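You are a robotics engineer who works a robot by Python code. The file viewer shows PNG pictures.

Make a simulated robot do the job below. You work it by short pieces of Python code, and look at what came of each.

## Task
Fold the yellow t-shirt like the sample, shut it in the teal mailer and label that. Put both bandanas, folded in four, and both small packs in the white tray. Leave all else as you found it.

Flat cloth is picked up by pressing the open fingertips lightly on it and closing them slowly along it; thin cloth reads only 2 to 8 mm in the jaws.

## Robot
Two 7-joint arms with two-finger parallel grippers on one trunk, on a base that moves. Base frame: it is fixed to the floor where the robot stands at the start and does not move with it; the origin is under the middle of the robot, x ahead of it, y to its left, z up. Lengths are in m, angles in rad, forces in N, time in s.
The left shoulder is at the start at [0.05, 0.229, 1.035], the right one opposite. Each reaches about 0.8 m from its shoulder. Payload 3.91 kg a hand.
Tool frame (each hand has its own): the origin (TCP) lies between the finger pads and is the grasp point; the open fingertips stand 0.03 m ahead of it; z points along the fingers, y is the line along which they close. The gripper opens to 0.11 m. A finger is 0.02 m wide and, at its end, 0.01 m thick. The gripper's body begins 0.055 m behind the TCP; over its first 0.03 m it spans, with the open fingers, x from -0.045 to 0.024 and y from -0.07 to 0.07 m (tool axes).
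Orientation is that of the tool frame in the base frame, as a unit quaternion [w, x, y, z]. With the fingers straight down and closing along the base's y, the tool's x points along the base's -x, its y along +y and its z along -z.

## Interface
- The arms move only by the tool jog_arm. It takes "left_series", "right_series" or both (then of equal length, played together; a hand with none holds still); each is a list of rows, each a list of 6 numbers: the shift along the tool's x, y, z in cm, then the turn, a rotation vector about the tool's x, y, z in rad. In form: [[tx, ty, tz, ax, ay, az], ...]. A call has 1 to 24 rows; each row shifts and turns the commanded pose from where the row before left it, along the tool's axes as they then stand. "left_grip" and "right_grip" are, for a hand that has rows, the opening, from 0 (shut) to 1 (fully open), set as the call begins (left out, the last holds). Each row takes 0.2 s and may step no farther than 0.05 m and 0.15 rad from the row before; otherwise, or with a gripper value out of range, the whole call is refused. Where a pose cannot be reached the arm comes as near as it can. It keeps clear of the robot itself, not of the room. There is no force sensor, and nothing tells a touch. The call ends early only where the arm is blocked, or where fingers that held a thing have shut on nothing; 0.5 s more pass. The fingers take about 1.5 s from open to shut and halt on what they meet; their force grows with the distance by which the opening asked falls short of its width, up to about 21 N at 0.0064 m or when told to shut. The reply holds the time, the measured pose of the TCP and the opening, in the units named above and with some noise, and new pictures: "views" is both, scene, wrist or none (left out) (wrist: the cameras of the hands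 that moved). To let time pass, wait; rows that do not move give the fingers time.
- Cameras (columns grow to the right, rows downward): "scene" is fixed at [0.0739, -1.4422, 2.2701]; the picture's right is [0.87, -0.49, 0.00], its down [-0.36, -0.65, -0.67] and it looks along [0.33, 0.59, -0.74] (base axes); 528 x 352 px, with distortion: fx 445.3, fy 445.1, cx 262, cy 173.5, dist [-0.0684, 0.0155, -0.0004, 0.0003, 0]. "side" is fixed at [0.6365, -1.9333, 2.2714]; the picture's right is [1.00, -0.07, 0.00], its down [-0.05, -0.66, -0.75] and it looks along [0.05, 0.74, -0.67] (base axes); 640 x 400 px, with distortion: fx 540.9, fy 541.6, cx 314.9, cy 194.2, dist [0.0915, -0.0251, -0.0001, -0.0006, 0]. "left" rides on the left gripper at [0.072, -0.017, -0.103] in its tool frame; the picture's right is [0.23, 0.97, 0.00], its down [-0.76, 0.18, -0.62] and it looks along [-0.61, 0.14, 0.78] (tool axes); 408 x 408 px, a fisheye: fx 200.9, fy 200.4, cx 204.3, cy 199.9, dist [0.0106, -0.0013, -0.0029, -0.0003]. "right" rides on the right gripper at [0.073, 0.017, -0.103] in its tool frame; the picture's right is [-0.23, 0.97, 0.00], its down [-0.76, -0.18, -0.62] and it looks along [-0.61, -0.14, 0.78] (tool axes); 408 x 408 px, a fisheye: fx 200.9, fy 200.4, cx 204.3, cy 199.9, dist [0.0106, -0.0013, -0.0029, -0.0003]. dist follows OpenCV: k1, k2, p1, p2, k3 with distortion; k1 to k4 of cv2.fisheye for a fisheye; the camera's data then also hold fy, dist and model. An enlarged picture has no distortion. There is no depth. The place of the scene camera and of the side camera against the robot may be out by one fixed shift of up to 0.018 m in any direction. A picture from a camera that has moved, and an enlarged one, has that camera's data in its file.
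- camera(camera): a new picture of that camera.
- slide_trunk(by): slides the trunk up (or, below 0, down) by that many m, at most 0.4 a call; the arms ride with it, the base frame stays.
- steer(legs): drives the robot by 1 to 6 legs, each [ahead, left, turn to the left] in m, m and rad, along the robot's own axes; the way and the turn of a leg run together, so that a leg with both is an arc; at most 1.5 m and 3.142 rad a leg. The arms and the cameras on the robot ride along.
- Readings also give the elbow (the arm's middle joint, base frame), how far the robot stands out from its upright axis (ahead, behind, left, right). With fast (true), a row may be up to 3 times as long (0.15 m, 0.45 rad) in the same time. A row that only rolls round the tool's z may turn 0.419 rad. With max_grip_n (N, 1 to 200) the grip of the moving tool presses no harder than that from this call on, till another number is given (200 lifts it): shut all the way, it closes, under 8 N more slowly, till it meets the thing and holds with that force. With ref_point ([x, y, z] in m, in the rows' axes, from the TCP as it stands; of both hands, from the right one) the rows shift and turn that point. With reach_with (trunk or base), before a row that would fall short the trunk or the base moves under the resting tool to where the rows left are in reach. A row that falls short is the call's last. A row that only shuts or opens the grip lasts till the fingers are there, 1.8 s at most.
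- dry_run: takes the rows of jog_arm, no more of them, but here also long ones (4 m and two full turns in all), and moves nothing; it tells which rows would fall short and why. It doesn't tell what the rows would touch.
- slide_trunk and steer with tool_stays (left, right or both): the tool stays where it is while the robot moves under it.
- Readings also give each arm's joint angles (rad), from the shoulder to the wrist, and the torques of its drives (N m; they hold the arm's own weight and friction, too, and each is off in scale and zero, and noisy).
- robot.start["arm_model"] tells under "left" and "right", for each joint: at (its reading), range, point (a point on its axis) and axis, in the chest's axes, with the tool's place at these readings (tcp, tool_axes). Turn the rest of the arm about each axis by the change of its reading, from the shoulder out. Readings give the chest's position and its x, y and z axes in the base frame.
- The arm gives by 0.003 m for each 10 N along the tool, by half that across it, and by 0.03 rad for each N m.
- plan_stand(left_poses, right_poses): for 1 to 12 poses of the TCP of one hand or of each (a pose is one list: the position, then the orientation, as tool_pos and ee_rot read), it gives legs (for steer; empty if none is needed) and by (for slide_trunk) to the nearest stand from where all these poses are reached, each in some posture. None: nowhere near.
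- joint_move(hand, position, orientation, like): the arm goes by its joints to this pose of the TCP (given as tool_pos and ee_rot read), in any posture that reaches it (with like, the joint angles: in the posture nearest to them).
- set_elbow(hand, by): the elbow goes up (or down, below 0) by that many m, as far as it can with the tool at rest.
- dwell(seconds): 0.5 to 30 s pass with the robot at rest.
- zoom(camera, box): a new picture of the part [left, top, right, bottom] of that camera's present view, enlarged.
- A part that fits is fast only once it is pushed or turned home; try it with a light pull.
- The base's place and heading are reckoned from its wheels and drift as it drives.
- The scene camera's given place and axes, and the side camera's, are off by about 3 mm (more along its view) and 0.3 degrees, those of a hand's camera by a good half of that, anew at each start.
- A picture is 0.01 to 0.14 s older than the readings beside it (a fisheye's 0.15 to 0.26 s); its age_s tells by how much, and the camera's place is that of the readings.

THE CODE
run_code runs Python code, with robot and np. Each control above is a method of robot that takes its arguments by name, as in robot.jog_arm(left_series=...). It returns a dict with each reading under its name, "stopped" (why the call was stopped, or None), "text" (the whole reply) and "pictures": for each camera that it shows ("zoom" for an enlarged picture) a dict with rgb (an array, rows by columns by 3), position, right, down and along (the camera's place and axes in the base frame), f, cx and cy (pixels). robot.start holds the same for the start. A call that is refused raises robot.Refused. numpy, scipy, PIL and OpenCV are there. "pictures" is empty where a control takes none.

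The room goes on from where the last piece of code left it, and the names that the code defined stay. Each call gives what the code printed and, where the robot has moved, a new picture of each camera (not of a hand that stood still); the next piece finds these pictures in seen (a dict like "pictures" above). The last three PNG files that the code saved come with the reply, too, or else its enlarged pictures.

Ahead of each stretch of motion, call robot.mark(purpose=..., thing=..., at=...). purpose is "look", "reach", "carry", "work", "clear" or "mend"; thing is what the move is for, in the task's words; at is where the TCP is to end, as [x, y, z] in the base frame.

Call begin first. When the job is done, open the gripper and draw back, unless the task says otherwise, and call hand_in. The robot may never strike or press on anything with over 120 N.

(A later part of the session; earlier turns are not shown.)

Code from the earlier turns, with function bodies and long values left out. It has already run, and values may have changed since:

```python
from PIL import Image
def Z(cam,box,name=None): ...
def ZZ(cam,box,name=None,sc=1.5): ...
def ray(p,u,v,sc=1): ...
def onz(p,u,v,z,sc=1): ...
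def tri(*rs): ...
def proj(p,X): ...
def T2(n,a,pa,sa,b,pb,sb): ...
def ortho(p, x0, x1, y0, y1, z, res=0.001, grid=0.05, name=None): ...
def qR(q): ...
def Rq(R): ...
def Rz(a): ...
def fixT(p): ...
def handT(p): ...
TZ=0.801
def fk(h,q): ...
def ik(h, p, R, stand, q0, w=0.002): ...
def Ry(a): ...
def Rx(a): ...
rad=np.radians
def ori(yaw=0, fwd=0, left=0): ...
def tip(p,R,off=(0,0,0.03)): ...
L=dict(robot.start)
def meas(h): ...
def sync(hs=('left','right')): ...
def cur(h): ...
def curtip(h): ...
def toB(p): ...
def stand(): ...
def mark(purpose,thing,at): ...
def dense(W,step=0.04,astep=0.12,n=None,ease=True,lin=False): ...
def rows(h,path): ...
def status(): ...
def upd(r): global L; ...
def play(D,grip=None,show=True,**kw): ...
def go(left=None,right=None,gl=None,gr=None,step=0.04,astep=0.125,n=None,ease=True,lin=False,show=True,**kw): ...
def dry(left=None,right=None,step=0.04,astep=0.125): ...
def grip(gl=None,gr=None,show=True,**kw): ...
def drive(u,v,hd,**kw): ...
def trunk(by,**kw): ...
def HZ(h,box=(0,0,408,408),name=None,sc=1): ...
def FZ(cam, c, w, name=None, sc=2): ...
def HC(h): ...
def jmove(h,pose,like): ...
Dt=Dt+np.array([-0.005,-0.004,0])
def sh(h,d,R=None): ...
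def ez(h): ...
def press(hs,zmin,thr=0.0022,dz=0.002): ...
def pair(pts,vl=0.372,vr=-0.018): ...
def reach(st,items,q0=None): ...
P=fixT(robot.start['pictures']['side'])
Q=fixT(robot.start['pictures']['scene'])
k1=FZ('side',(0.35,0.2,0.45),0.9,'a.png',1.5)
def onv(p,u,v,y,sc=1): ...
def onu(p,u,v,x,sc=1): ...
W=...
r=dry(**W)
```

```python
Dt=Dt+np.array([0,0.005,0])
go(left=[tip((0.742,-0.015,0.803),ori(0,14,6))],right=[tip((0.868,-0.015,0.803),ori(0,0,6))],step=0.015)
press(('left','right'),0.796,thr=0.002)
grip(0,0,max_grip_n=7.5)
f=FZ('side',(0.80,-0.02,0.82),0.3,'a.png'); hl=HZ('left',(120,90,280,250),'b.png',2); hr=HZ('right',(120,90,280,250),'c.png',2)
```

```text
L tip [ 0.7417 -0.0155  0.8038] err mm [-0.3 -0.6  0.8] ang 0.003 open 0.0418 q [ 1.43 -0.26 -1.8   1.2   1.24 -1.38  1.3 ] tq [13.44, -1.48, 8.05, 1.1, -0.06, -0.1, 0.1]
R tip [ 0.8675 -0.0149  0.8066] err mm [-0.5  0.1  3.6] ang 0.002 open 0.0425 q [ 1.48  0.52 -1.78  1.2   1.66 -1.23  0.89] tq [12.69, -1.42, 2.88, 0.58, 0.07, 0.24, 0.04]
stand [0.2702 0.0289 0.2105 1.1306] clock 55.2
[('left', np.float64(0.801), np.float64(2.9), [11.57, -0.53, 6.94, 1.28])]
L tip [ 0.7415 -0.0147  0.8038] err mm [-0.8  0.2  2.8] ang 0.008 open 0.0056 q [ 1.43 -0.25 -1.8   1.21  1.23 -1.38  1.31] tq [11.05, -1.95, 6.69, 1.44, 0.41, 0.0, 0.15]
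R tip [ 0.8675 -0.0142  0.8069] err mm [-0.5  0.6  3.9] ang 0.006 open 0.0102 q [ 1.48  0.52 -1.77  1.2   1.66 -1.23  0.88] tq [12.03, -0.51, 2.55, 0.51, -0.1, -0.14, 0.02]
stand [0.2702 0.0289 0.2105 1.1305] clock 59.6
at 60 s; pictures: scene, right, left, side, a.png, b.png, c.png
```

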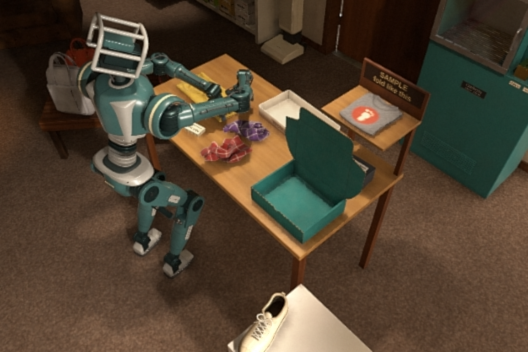

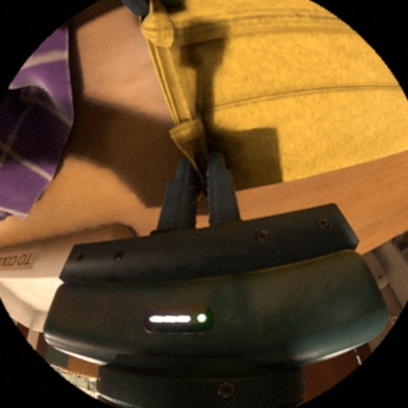

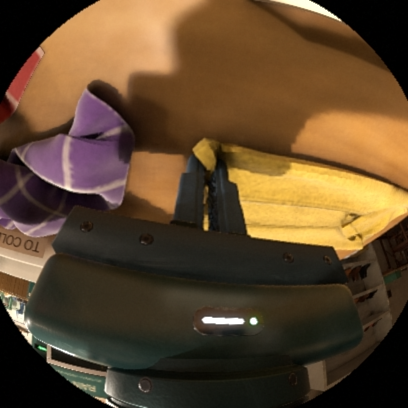

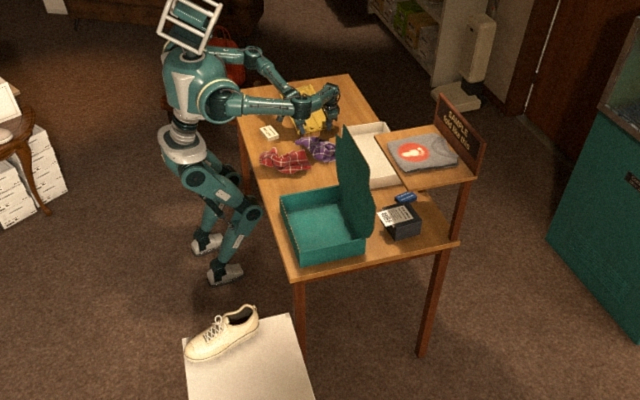

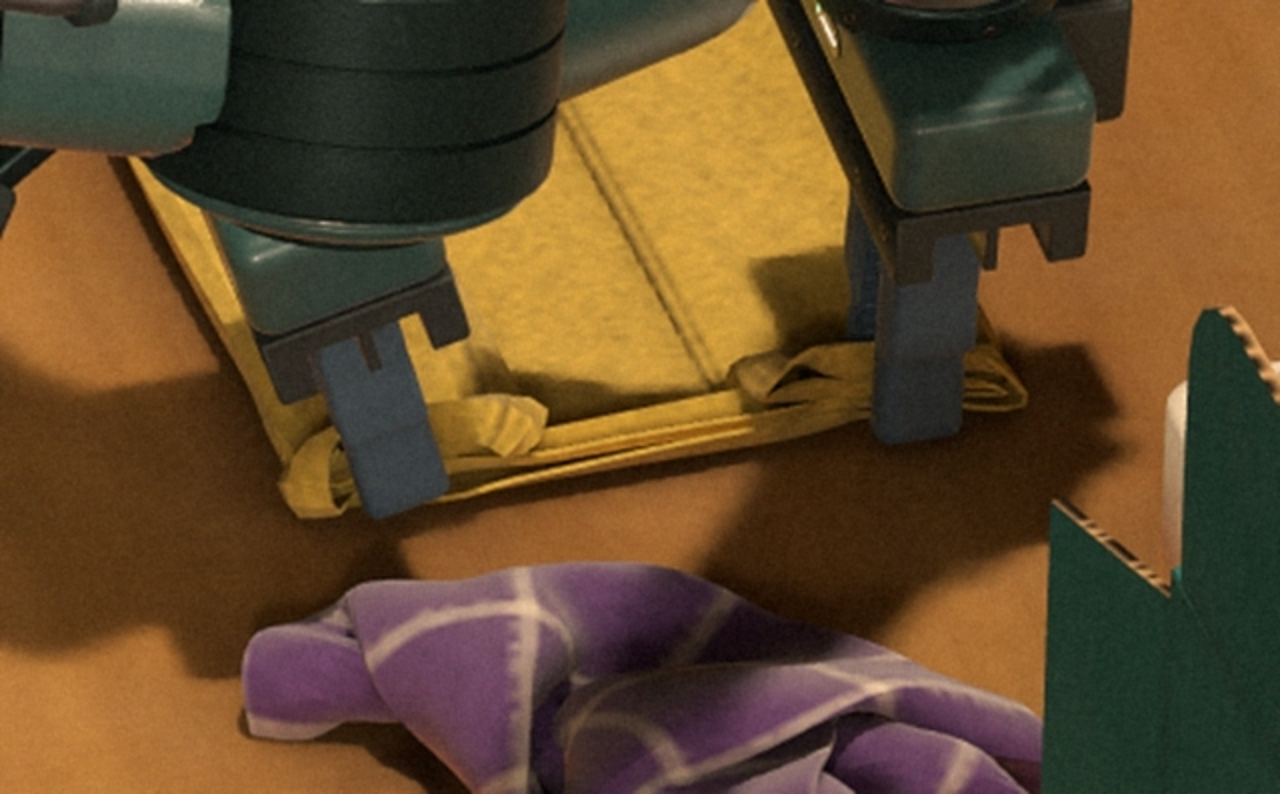

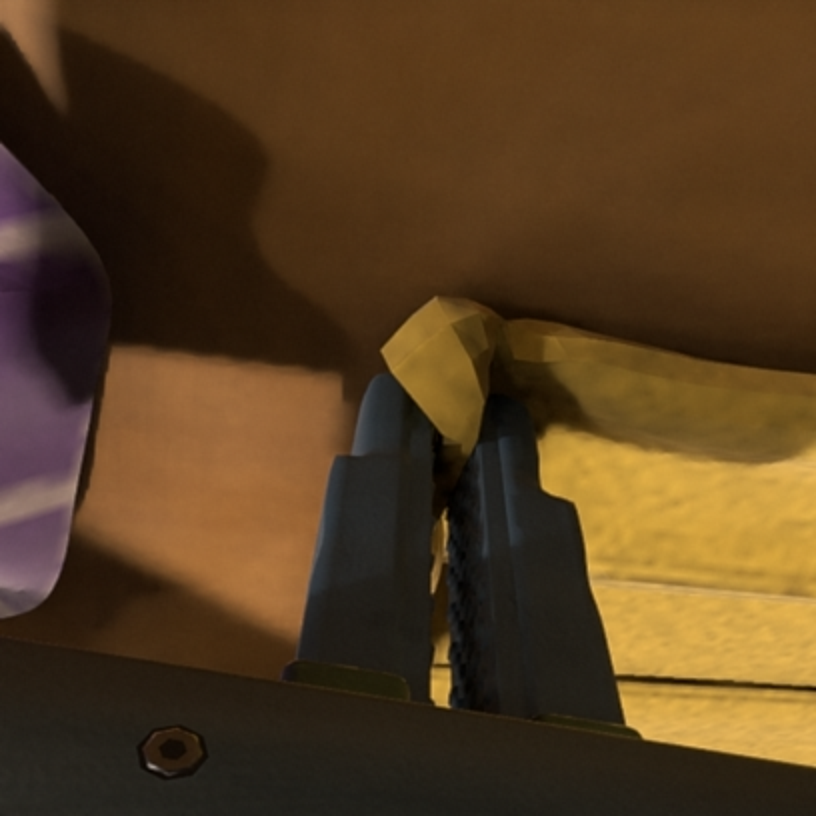

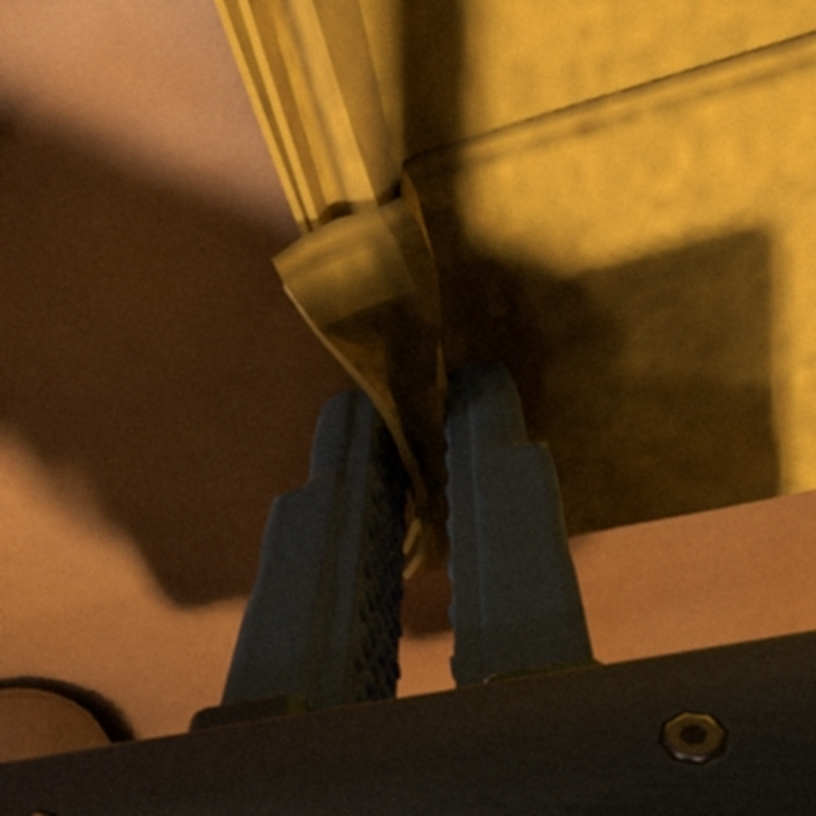

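```python
def duo(pts,uf=0.868,un=0.742,ff=0,fn=14):
    return dict(left=[tip((un,v,z),ori(0,fn,l)) for v,z,l in pts],right=[tip((uf,v,z),ori(0,ff,l)) for v,z,l in pts])
mark('work','yellow t-shirt',(0.805,0.36,0.86))
go(**duo([(-0.008,0.84,5),(0.015,0.885,3),(0.06,0.92,0)]),step=0.02)
f=FZ('side',(0.80,0.1,0.86),0.45,'a.png'); g=FZ('scene',(0.80,0.15,0.86),0.55,'b.png')
cl,cr=HC('left'),HC('right')
ims=[ortho(c,0.6,0.95,0.0,0.45,TZ+0.006,res=0.0007) for c in (cl,cr)]
Image.fromarray(np.hstack(ims)).save('c.png')
```

```text
L tip [0.7415 0.0595 0.921 ] err mm [-0.4 -0.5  1. ] ang 0.007 open 0.0053 q [ 1.61  0.08 -1.61  1.56  1.38 -1.46  1.26] tq [14.44, 0.26, 9.25, 0.84, -0.18, -0.2, 0.1]
R tip [0.8675 0.0595 0.9202] err mm [-0.4 -0.6  0.2] ang 0.005 open 0.0077 q [ 1.66  0.27 -1.72  1.04  1.71 -1.5   0.97] tq [16.6, -0.37, 4.05, 0.44, -0.06, 0.07, 0.08]
stand [0.2702 0.0289 0.2105 1.1321] clock 61.9
at 62 s; pictures: scene, right, left, side, a.png, b.png, c.png
```

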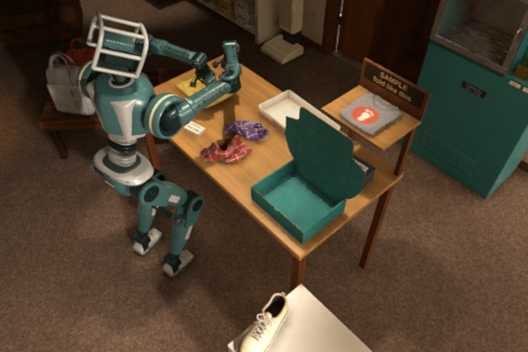

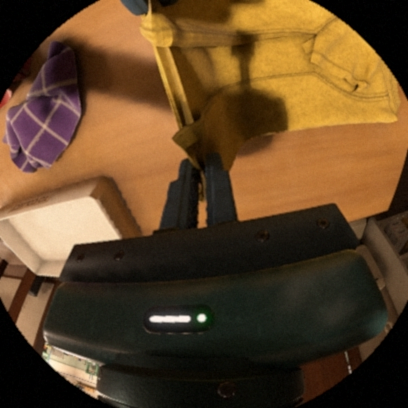

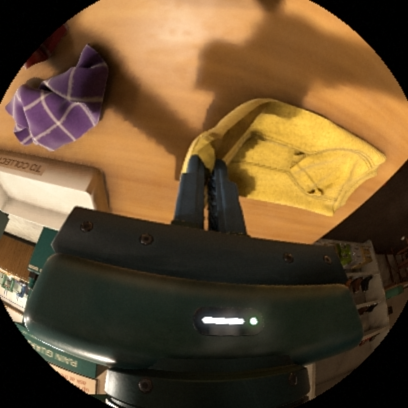

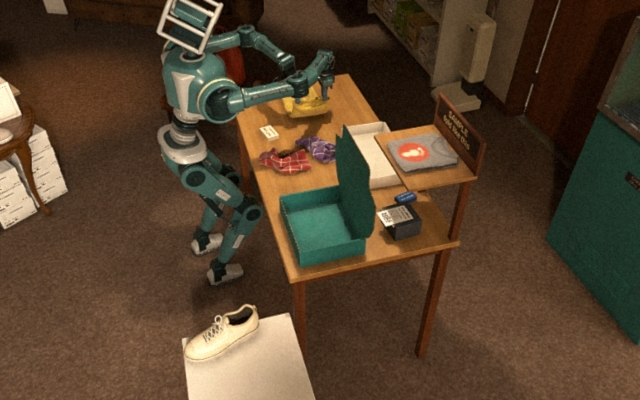

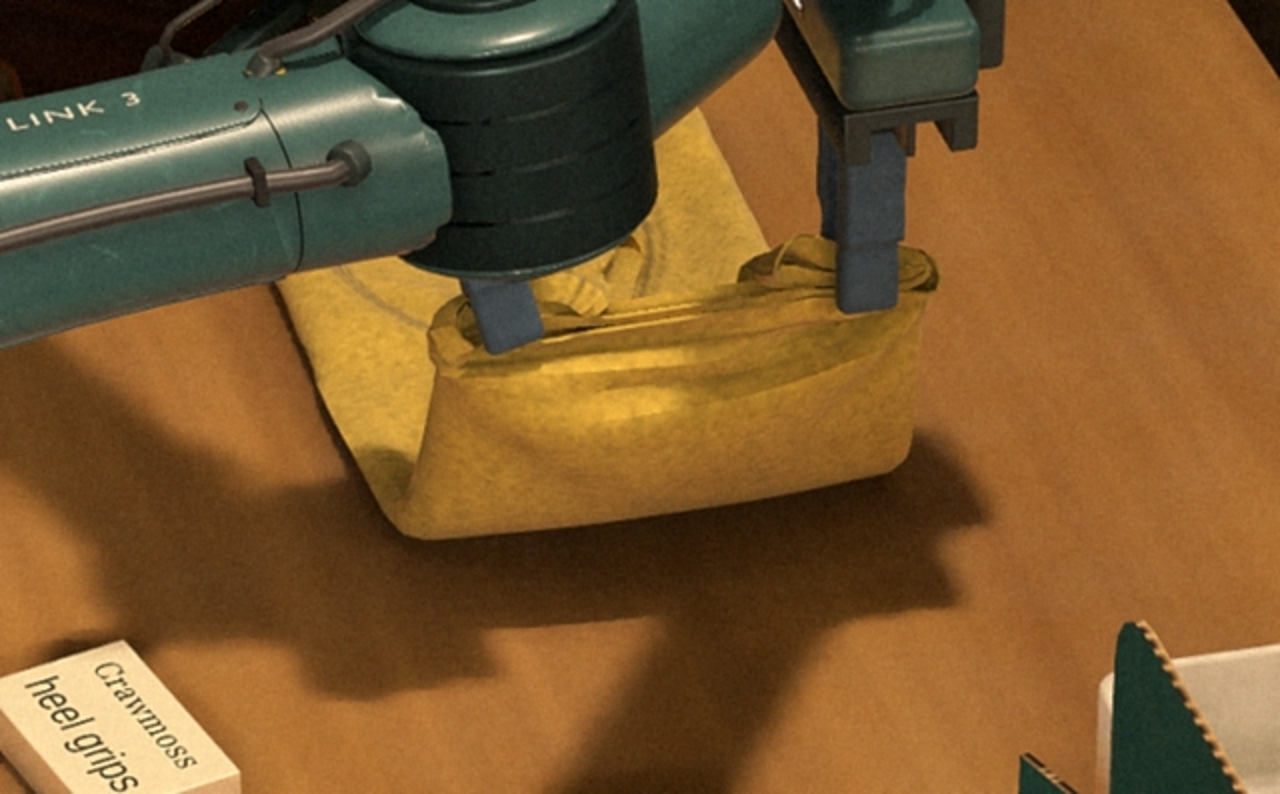

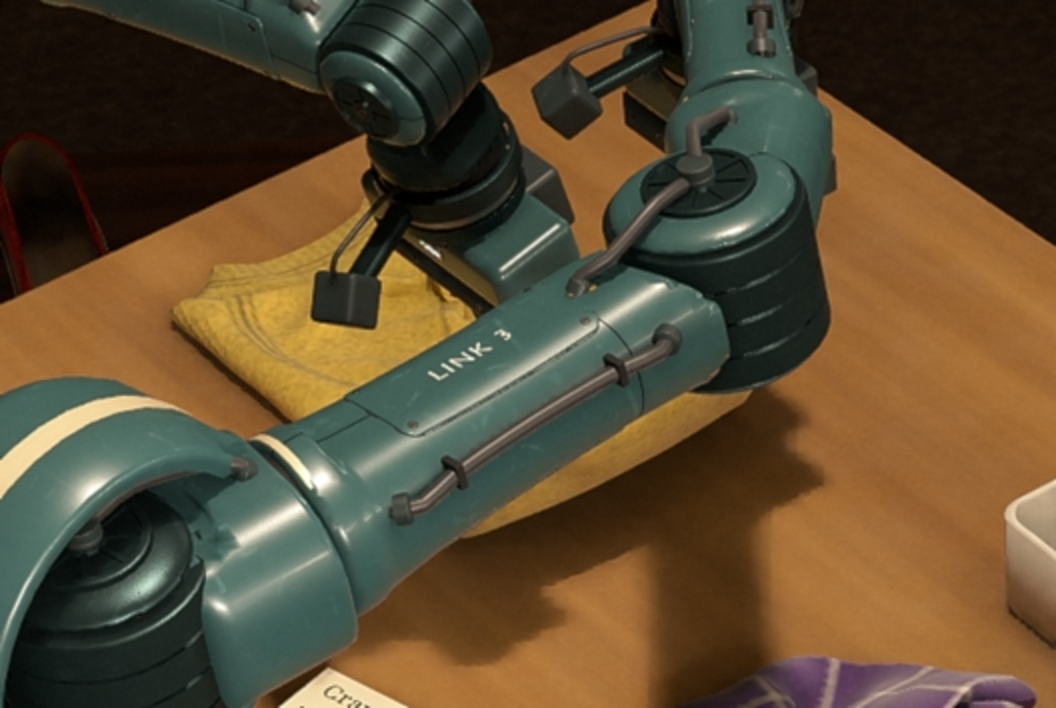

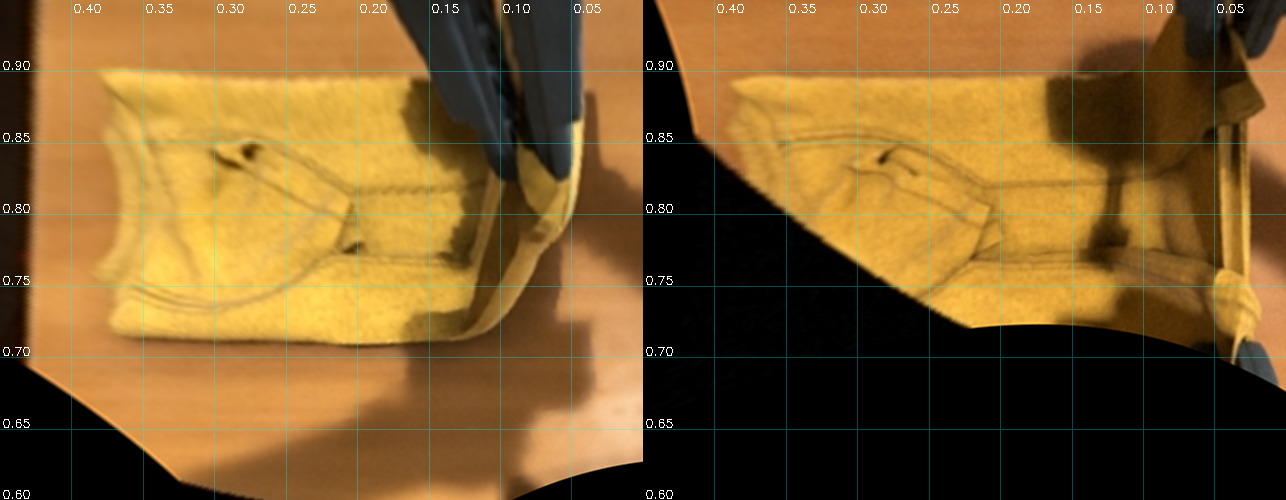

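```python
s=stand(); drive(s[0],s[1]+0.255,s[2])
cl,cr=HC('left'),HC('right')
ims=[ortho(c,0.6,0.95,0.0,0.45,TZ+0.006,res=0.0007) for c in (cl,cr)]
Image.fromarray(np.hstack(ims)).save('c.png')
f=FZ('side',(0.80,0.25,0.86),0.45,'a.png')
```

```text
STOPPED: stopped in leg 1: the robot was blocked (the scanner: something stands in the base's way); the commanded pose is now the measured one
L tip [0.7398 0.226  0.9207] err mm [0. 0. 0.] ang 0.000 open 0.0053 q [ 1.61  0.08 -1.61  1.56  1.38 -1.46  1.26] tq [14.91, 0.49, 9.12, 0.18, -0.08, -0.06, 0.04]
R tip [0.8657 0.2263 0.9201] err mm [0. 0. 0.] ang 0.000 open 0.0077 q [ 1.66  0.27 -1.72  1.04  1.71 -1.5   0.97] tq [16.09, -0.88, 4.04, 0.12, 0.0, 0.02, 0.03]
stand [0.2714 0.1966 0.2165 1.1323] clock 68.2
at 69 s; pictures: scene, right, left, side, c.png, a.png
```

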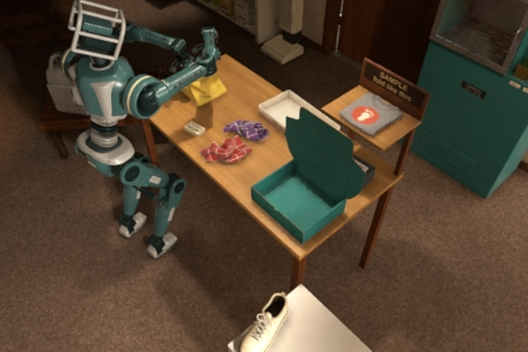

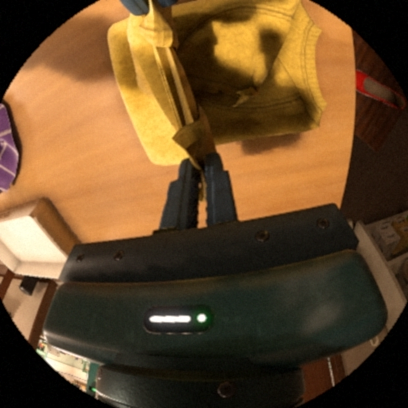

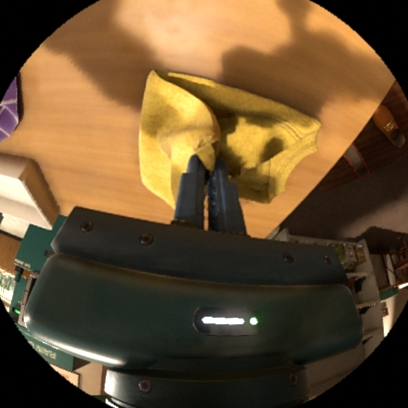

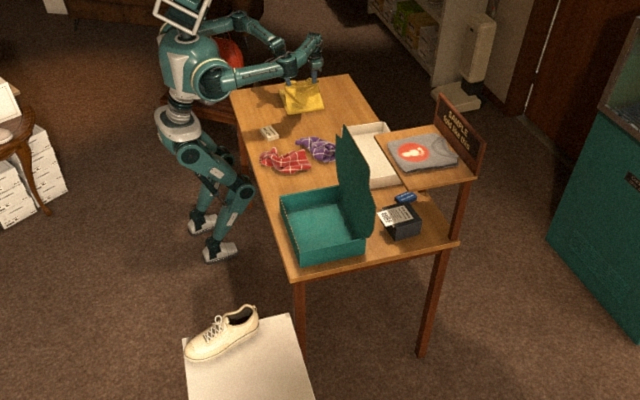

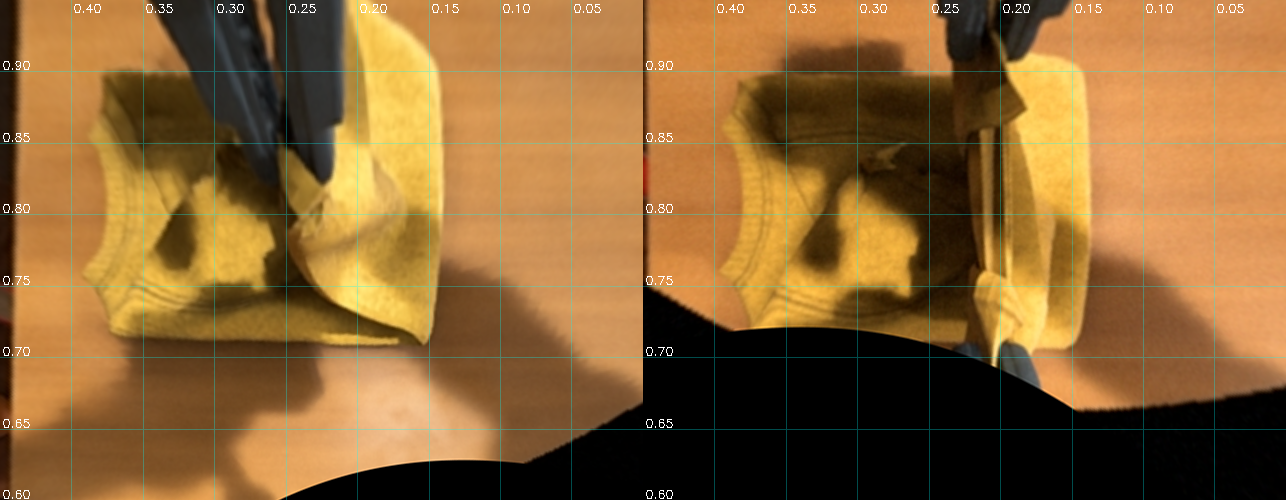

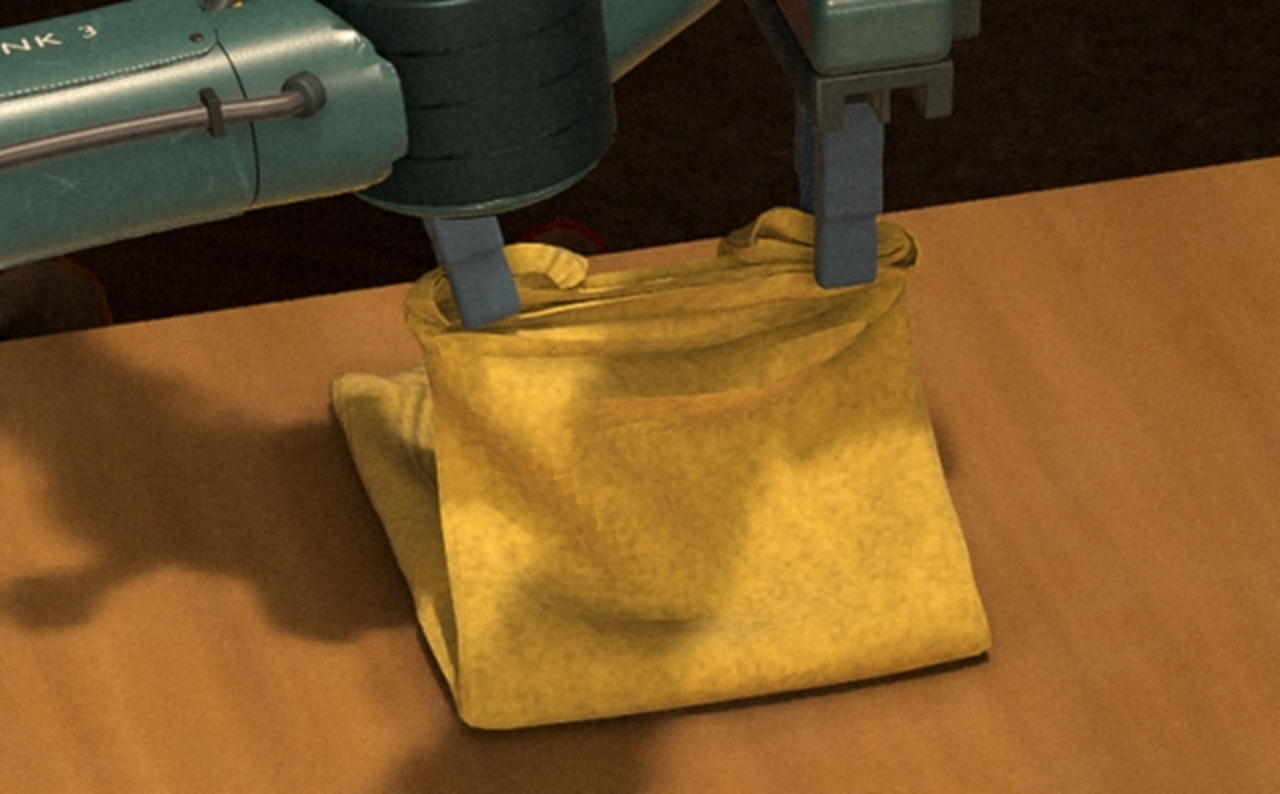

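```python
s=stand()
for st,v,z,l in ((s,0.295,0.90,3),((s[0]-0.008,s[1],rad(29),s[3]),0.295,0.90,3),((s[0]-0.008,s[1],rad(29),s[3]),0.345,0.83,-12),((s[0]-0.008,s[1],rad(29),s[3]),0.375,0.81,-10),((s[0]-0.008,s[1],rad(29),s[3]),0.31,1.04,0)):
    print(st); reach(st,[('right',tip((0.868,v,z),ori(0,0,l))),('left',tip((0.742,v,z),ori(0,14,l)))])
```

```text
[0.2714 0.1966 0.2165 1.1323]
  right [0.868 0.295 0.9  ] [ 1.59  0.04 -1.69  0.75  1.7  -1.47  0.92] 0.0001 elbow [0.67 0.06 1.14] wrist [0.87 0.28 1.12]
  left [0.742 0.295 0.9  ] [ 1.69  0.24 -1.77  1.65  1.42 -1.35  1.22] 0.0000 elbow [0.56 0.55 1.17] wrist [0.69 0.28 1.11]
(np.float64(0.2633646268603418), np.float64(0.19657083888029944), np.float64(0.5061454830783556), np.float64(1.1323))
  right [0.868 0.295 0.9  ] [ 1.65  0.57 -1.75  1.23  1.7  -1.42  1.15] 0.0000 elbow [0.73 0.02 1.15] wrist [0.87 0.28 1.12]
  left [0.742 0.295 0.9  ] [ 1.66 -0.16 -1.74  1.29  1.48 -1.32  0.96] 0.0000 elbow [0.49 0.51 1.16] wrist [0.69 0.28 1.11]
(np.float64(0.2633646268603418), np.float64(0.19657083888029944), np.float64(0.5061454830783556), np.float64(1.1323))
  right [0.868 0.345 0.83 ] [ 1.5   0.14 -1.8   0.67  1.61 -1.54  1.04] 0.0001 elbow [0.7  0.15 1.1 ] wrist [0.87 0.39 1.05]
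  left [0.742 0.345 0.83 ] [ 1.47  0.09 -1.73  1.34  1.48 -1.06  0.8 ] 0.0000 elbow [0.46 0.58 1.1 ] wrist [0.69 0.39 1.04]
(np.float64(0.2633646268603418), np.float64(0.19657083888029944), np.float64(0.5061454830783556), np.float64(1.1323))
  right [0.868 0.375 0.81 ] [ 1.43 -0.02 -1.77  0.39  1.59 -1.5   0.93] 0.0002 elbow [0.67 0.19 1.09] wrist [0.87 0.41 1.03]
  left [0.742 0.375 0.81 ] [ 1.44  0.13 -1.76  1.33  1.46 -1.04  0.75] 0.0000 elbow [0.45 0.59 1.09] wrist [0.69 0.41 1.02]
(np.float64(0.2633646268603418), np.float64(0.19657083888029944), np.float64(0.5061454830783556), np.float64(1.1323))
  right [0.868 0.31  1.04 ] [ 1.86  0.44 -1.69  1.03  1.79 -1.71  1.1 ] 0.0000 elbow [0.72 0.05 1.21] wrist [0.87 0.31 1.26]
  left [0.742 0.31  1.04 ] [ 1.89 -0.09 -1.58  1.24  1.7  -1.47  0.84] 0.0000 elbow [0.47 0.52 1.23] wrist [0.69 0.31 1.25]
at 69 s; pictures: none, as the robot has not moved
```

```python
go(**duo([(0.30,0.90,3)]),step=0.025,show=False)
keep={h:cur(h) for h in ('left','right')}
s=stand(); drive(s[0]-0.008,s[1]-0.002,rad(32),tool_stays='both')
cl,cr=HC('left'),HC('right')
ims=[ortho(c,0.6,0.95,0.0,0.45,TZ+0.006,res=0.0007) for c in (cl,cr)]
Image.fromarray(np.hstack(ims)).save('c.png')
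```

```text
L tip [0.7427 0.2994 0.9003] err mm [0. 0. 0.] ang 0.000 open 0.0053 q [ 1.56 -0.2  -1.61  1.24  1.35 -1.41  0.9 ] tq [14.57, -0.55, 7.97, 0.17, -0.13, -0.06, 0.04]
R tip [0.8681 0.2995 0.9001] err mm [0. 0. 0.] ang 0.000 open 0.0077 q [ 1.62  0.66 -1.69  1.3   1.65 -1.44  1.19] tq [14.5, -1.49, 4.69, 0.38, -0.06, 0.11, 0.05]
stand [0.2675 0.1948 0.5625 1.1325] clock 77.0
at 77 s; pictures: scene, right, left, side, c.png
```

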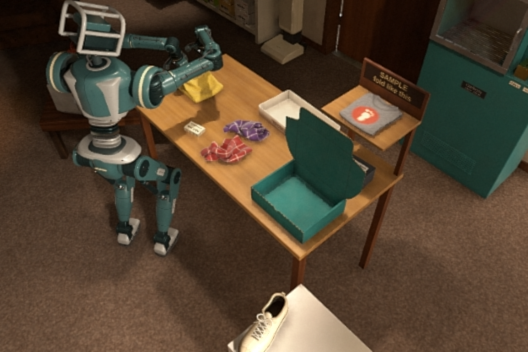

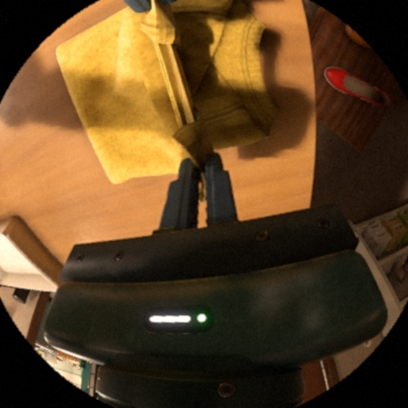

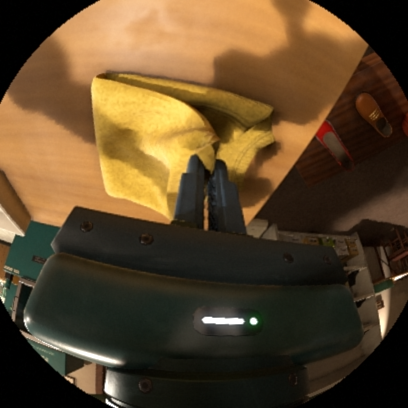

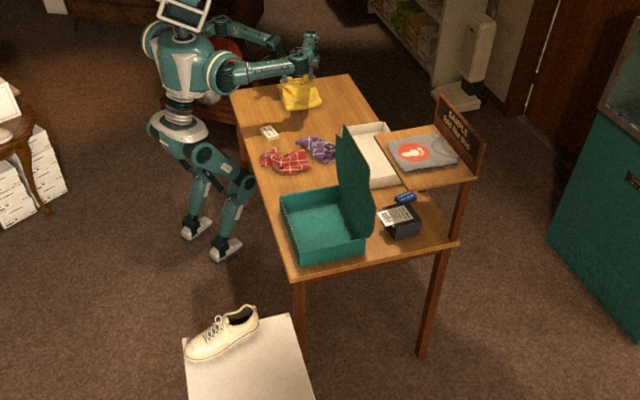

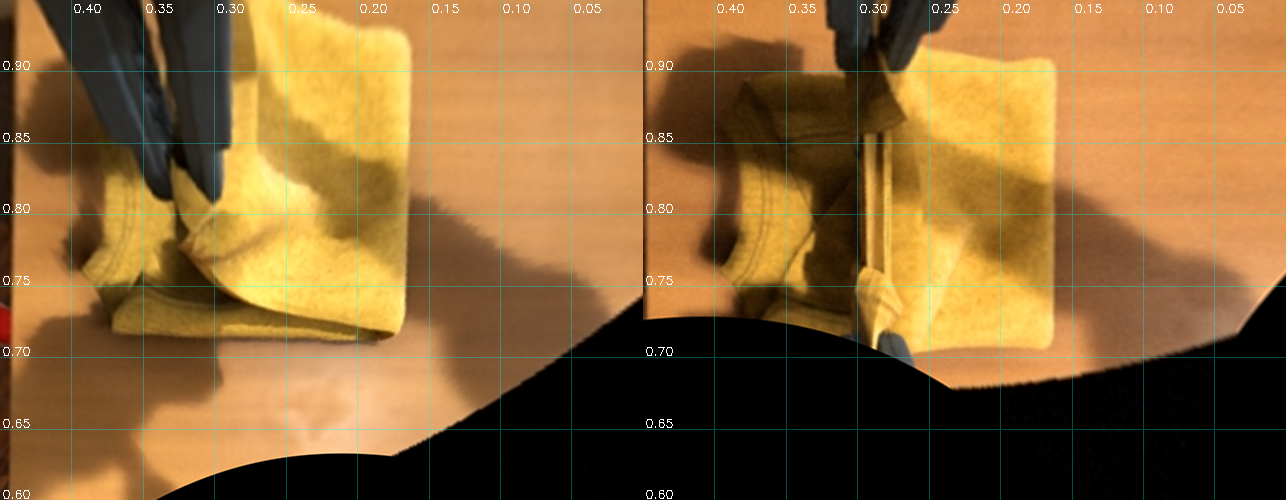

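```python
W=duo([(0.328,0.868,-7),(0.344,0.834,-16)])
r=dry(**W,step=0.015)
if 'short' not in r['text']:
    go(**W,step=0.015)
    cl,cr=HC('left'),HC('right')
    ims=[ortho(c,0.6,0.95,0.1,0.47,TZ+0.012,res=0.0006) for c in (cl,cr)]
    Image.fromarray(np.hstack(ims)).save('c.png')
    f=FZ('side',(0.80,0.3,0.83),0.35,'a.png'); g=FZ('scene',(0.80,0.3,0.83),0.35,'b.png')
```

```text
rows 7 every row is in reach
L tip [0.7421 0.3435 0.8341] err mm [ 0.  -0.5  0.1] ang 0.003 open 0.005 q [ 1.33  0.06 -1.54  1.3   1.4  -1.16  0.7 ] tq [16.39, -1.69, 8.73, 2.33, 0.13, 0.15, 0.08]
R tip [0.8677 0.3442 0.8344] err mm [-0.4  0.2  0.5] ang 0.006 open 0.0074 q [ 1.5   0.2  -1.8   0.73  1.57 -1.6   1.1 ] tq [16.74, -0.36, 2.47, 0.4, -0.16, -0.12, 0.07]
stand [0.2675 0.1948 0.5625 1.1325] clock 78.8
at 79 s; pictures: scene, right, left, side, c.png, a.png, b.png
```

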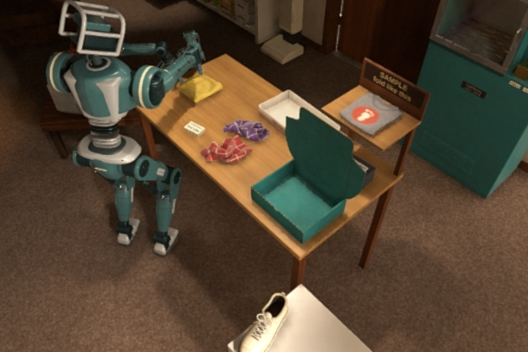

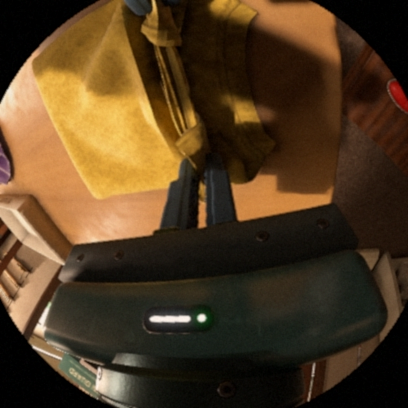

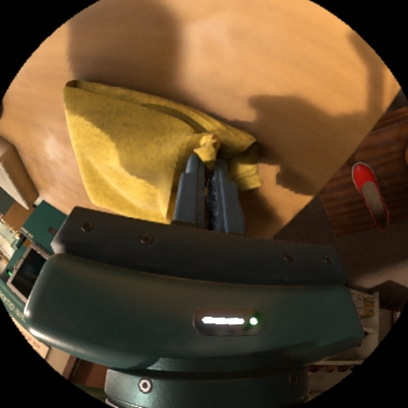

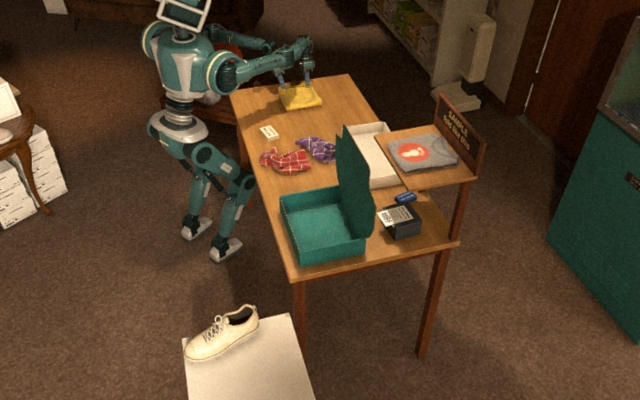

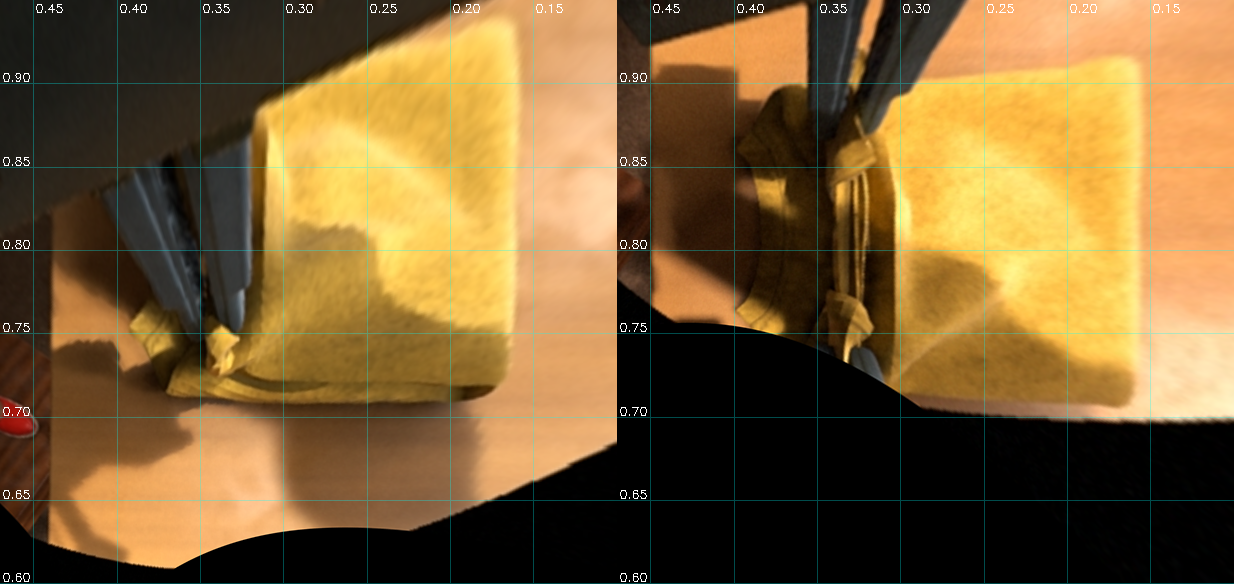

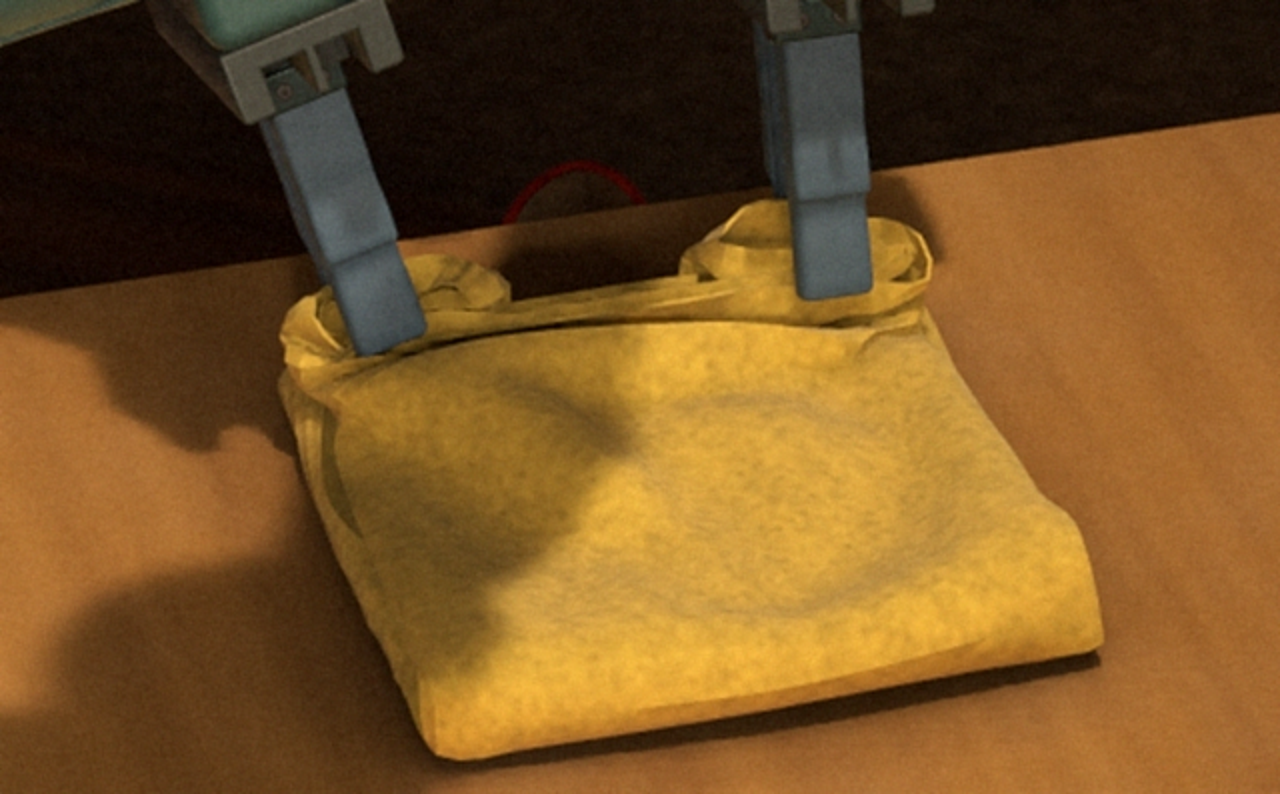

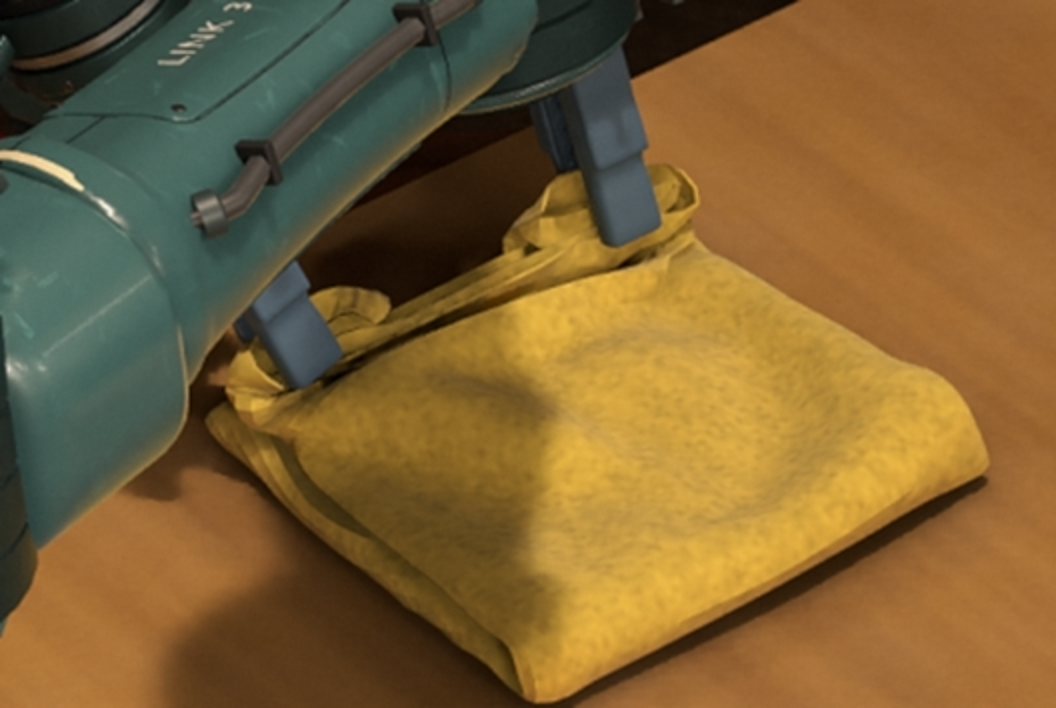

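```python
T2('near fold corner',f,(440,752),2,g,(530,697),2)
T2('far fold corner',f,(1101,642),2,g,(988,465),2)
T2('near shoulder',f,(279,380),2,g,(207,420),2)
print(onz(f,770,708,0.808,2),onz(f,770,708,0.812,2))
for h in ('left','right'):
    p,R=meas(h); w=L[h+'_opening']/2+0.01
    print(h,p+R@np.array([0,-w,0.03]))
T2('L finger',f,(392,345),2,g,(318,373),2); T2('R finger',f,(834,296),2,g,(636,237),2)
```

```text
near fold corner [0.7153 0.1866 0.8029] 0.0002
far fold corner [0.8925 0.1791 0.8093] 0.0004
near shoulder [0.7148 0.3651 0.8107] 0.0006
[0.8014 0.1754 0.808 ] [0.7998 0.1694 0.812 ]
left [0.7421 0.3315 0.8376]
right [0.8677 0.331  0.8382]
L finger [0.7388 0.3302 0.8372] 0.0008
R finger [0.8603 0.3237 0.8363] 0.0005
at 79 s; pictures: none, as the robot has not moved
```

```python
mark('clear','yellow t-shirt',(0.805,0.375,0.87))
W=duo([(0.352,0.836,-16),(0.368,0.84,-14),(0.374,0.845,-12)])
go(**W,gl=0.066,gr=0.066,n=6,max_grip_n=200)
hl=HZ('left',(110,60,310,260),'a.png',2); hr=HZ('right',(110,0,350,240),'c.png',2)
g=FZ('scene',(0.80,0.3,0.83),0.35,'b.png')
```

```text
L tip [0.7421 0.3737 0.8452] err mm [ 0.2 -0.2  0.2] ang 0.005 open 0.0663 q [ 1.37  0.1  -1.54  1.31  1.39 -1.21  0.67] tq [16.62, -1.65, 8.27, 2.05, 0.02, 0.16, 0.15]
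R tip [0.8679 0.3742 0.8455] err mm [-0.3  0.2  0.6] ang 0.005 open 0.0657 q [ 1.5   0.14 -1.76  0.63  1.58 -1.58  1.06] tq [16.99, -0.75, 2.37, 0.51, 0.02, -0.12, 0.06]
stand [0.2675 0.1948 0.5625 1.1325] clock 80.3
at 80 s; pictures: scene, right, left, side, a.png, c.png, b.png
```

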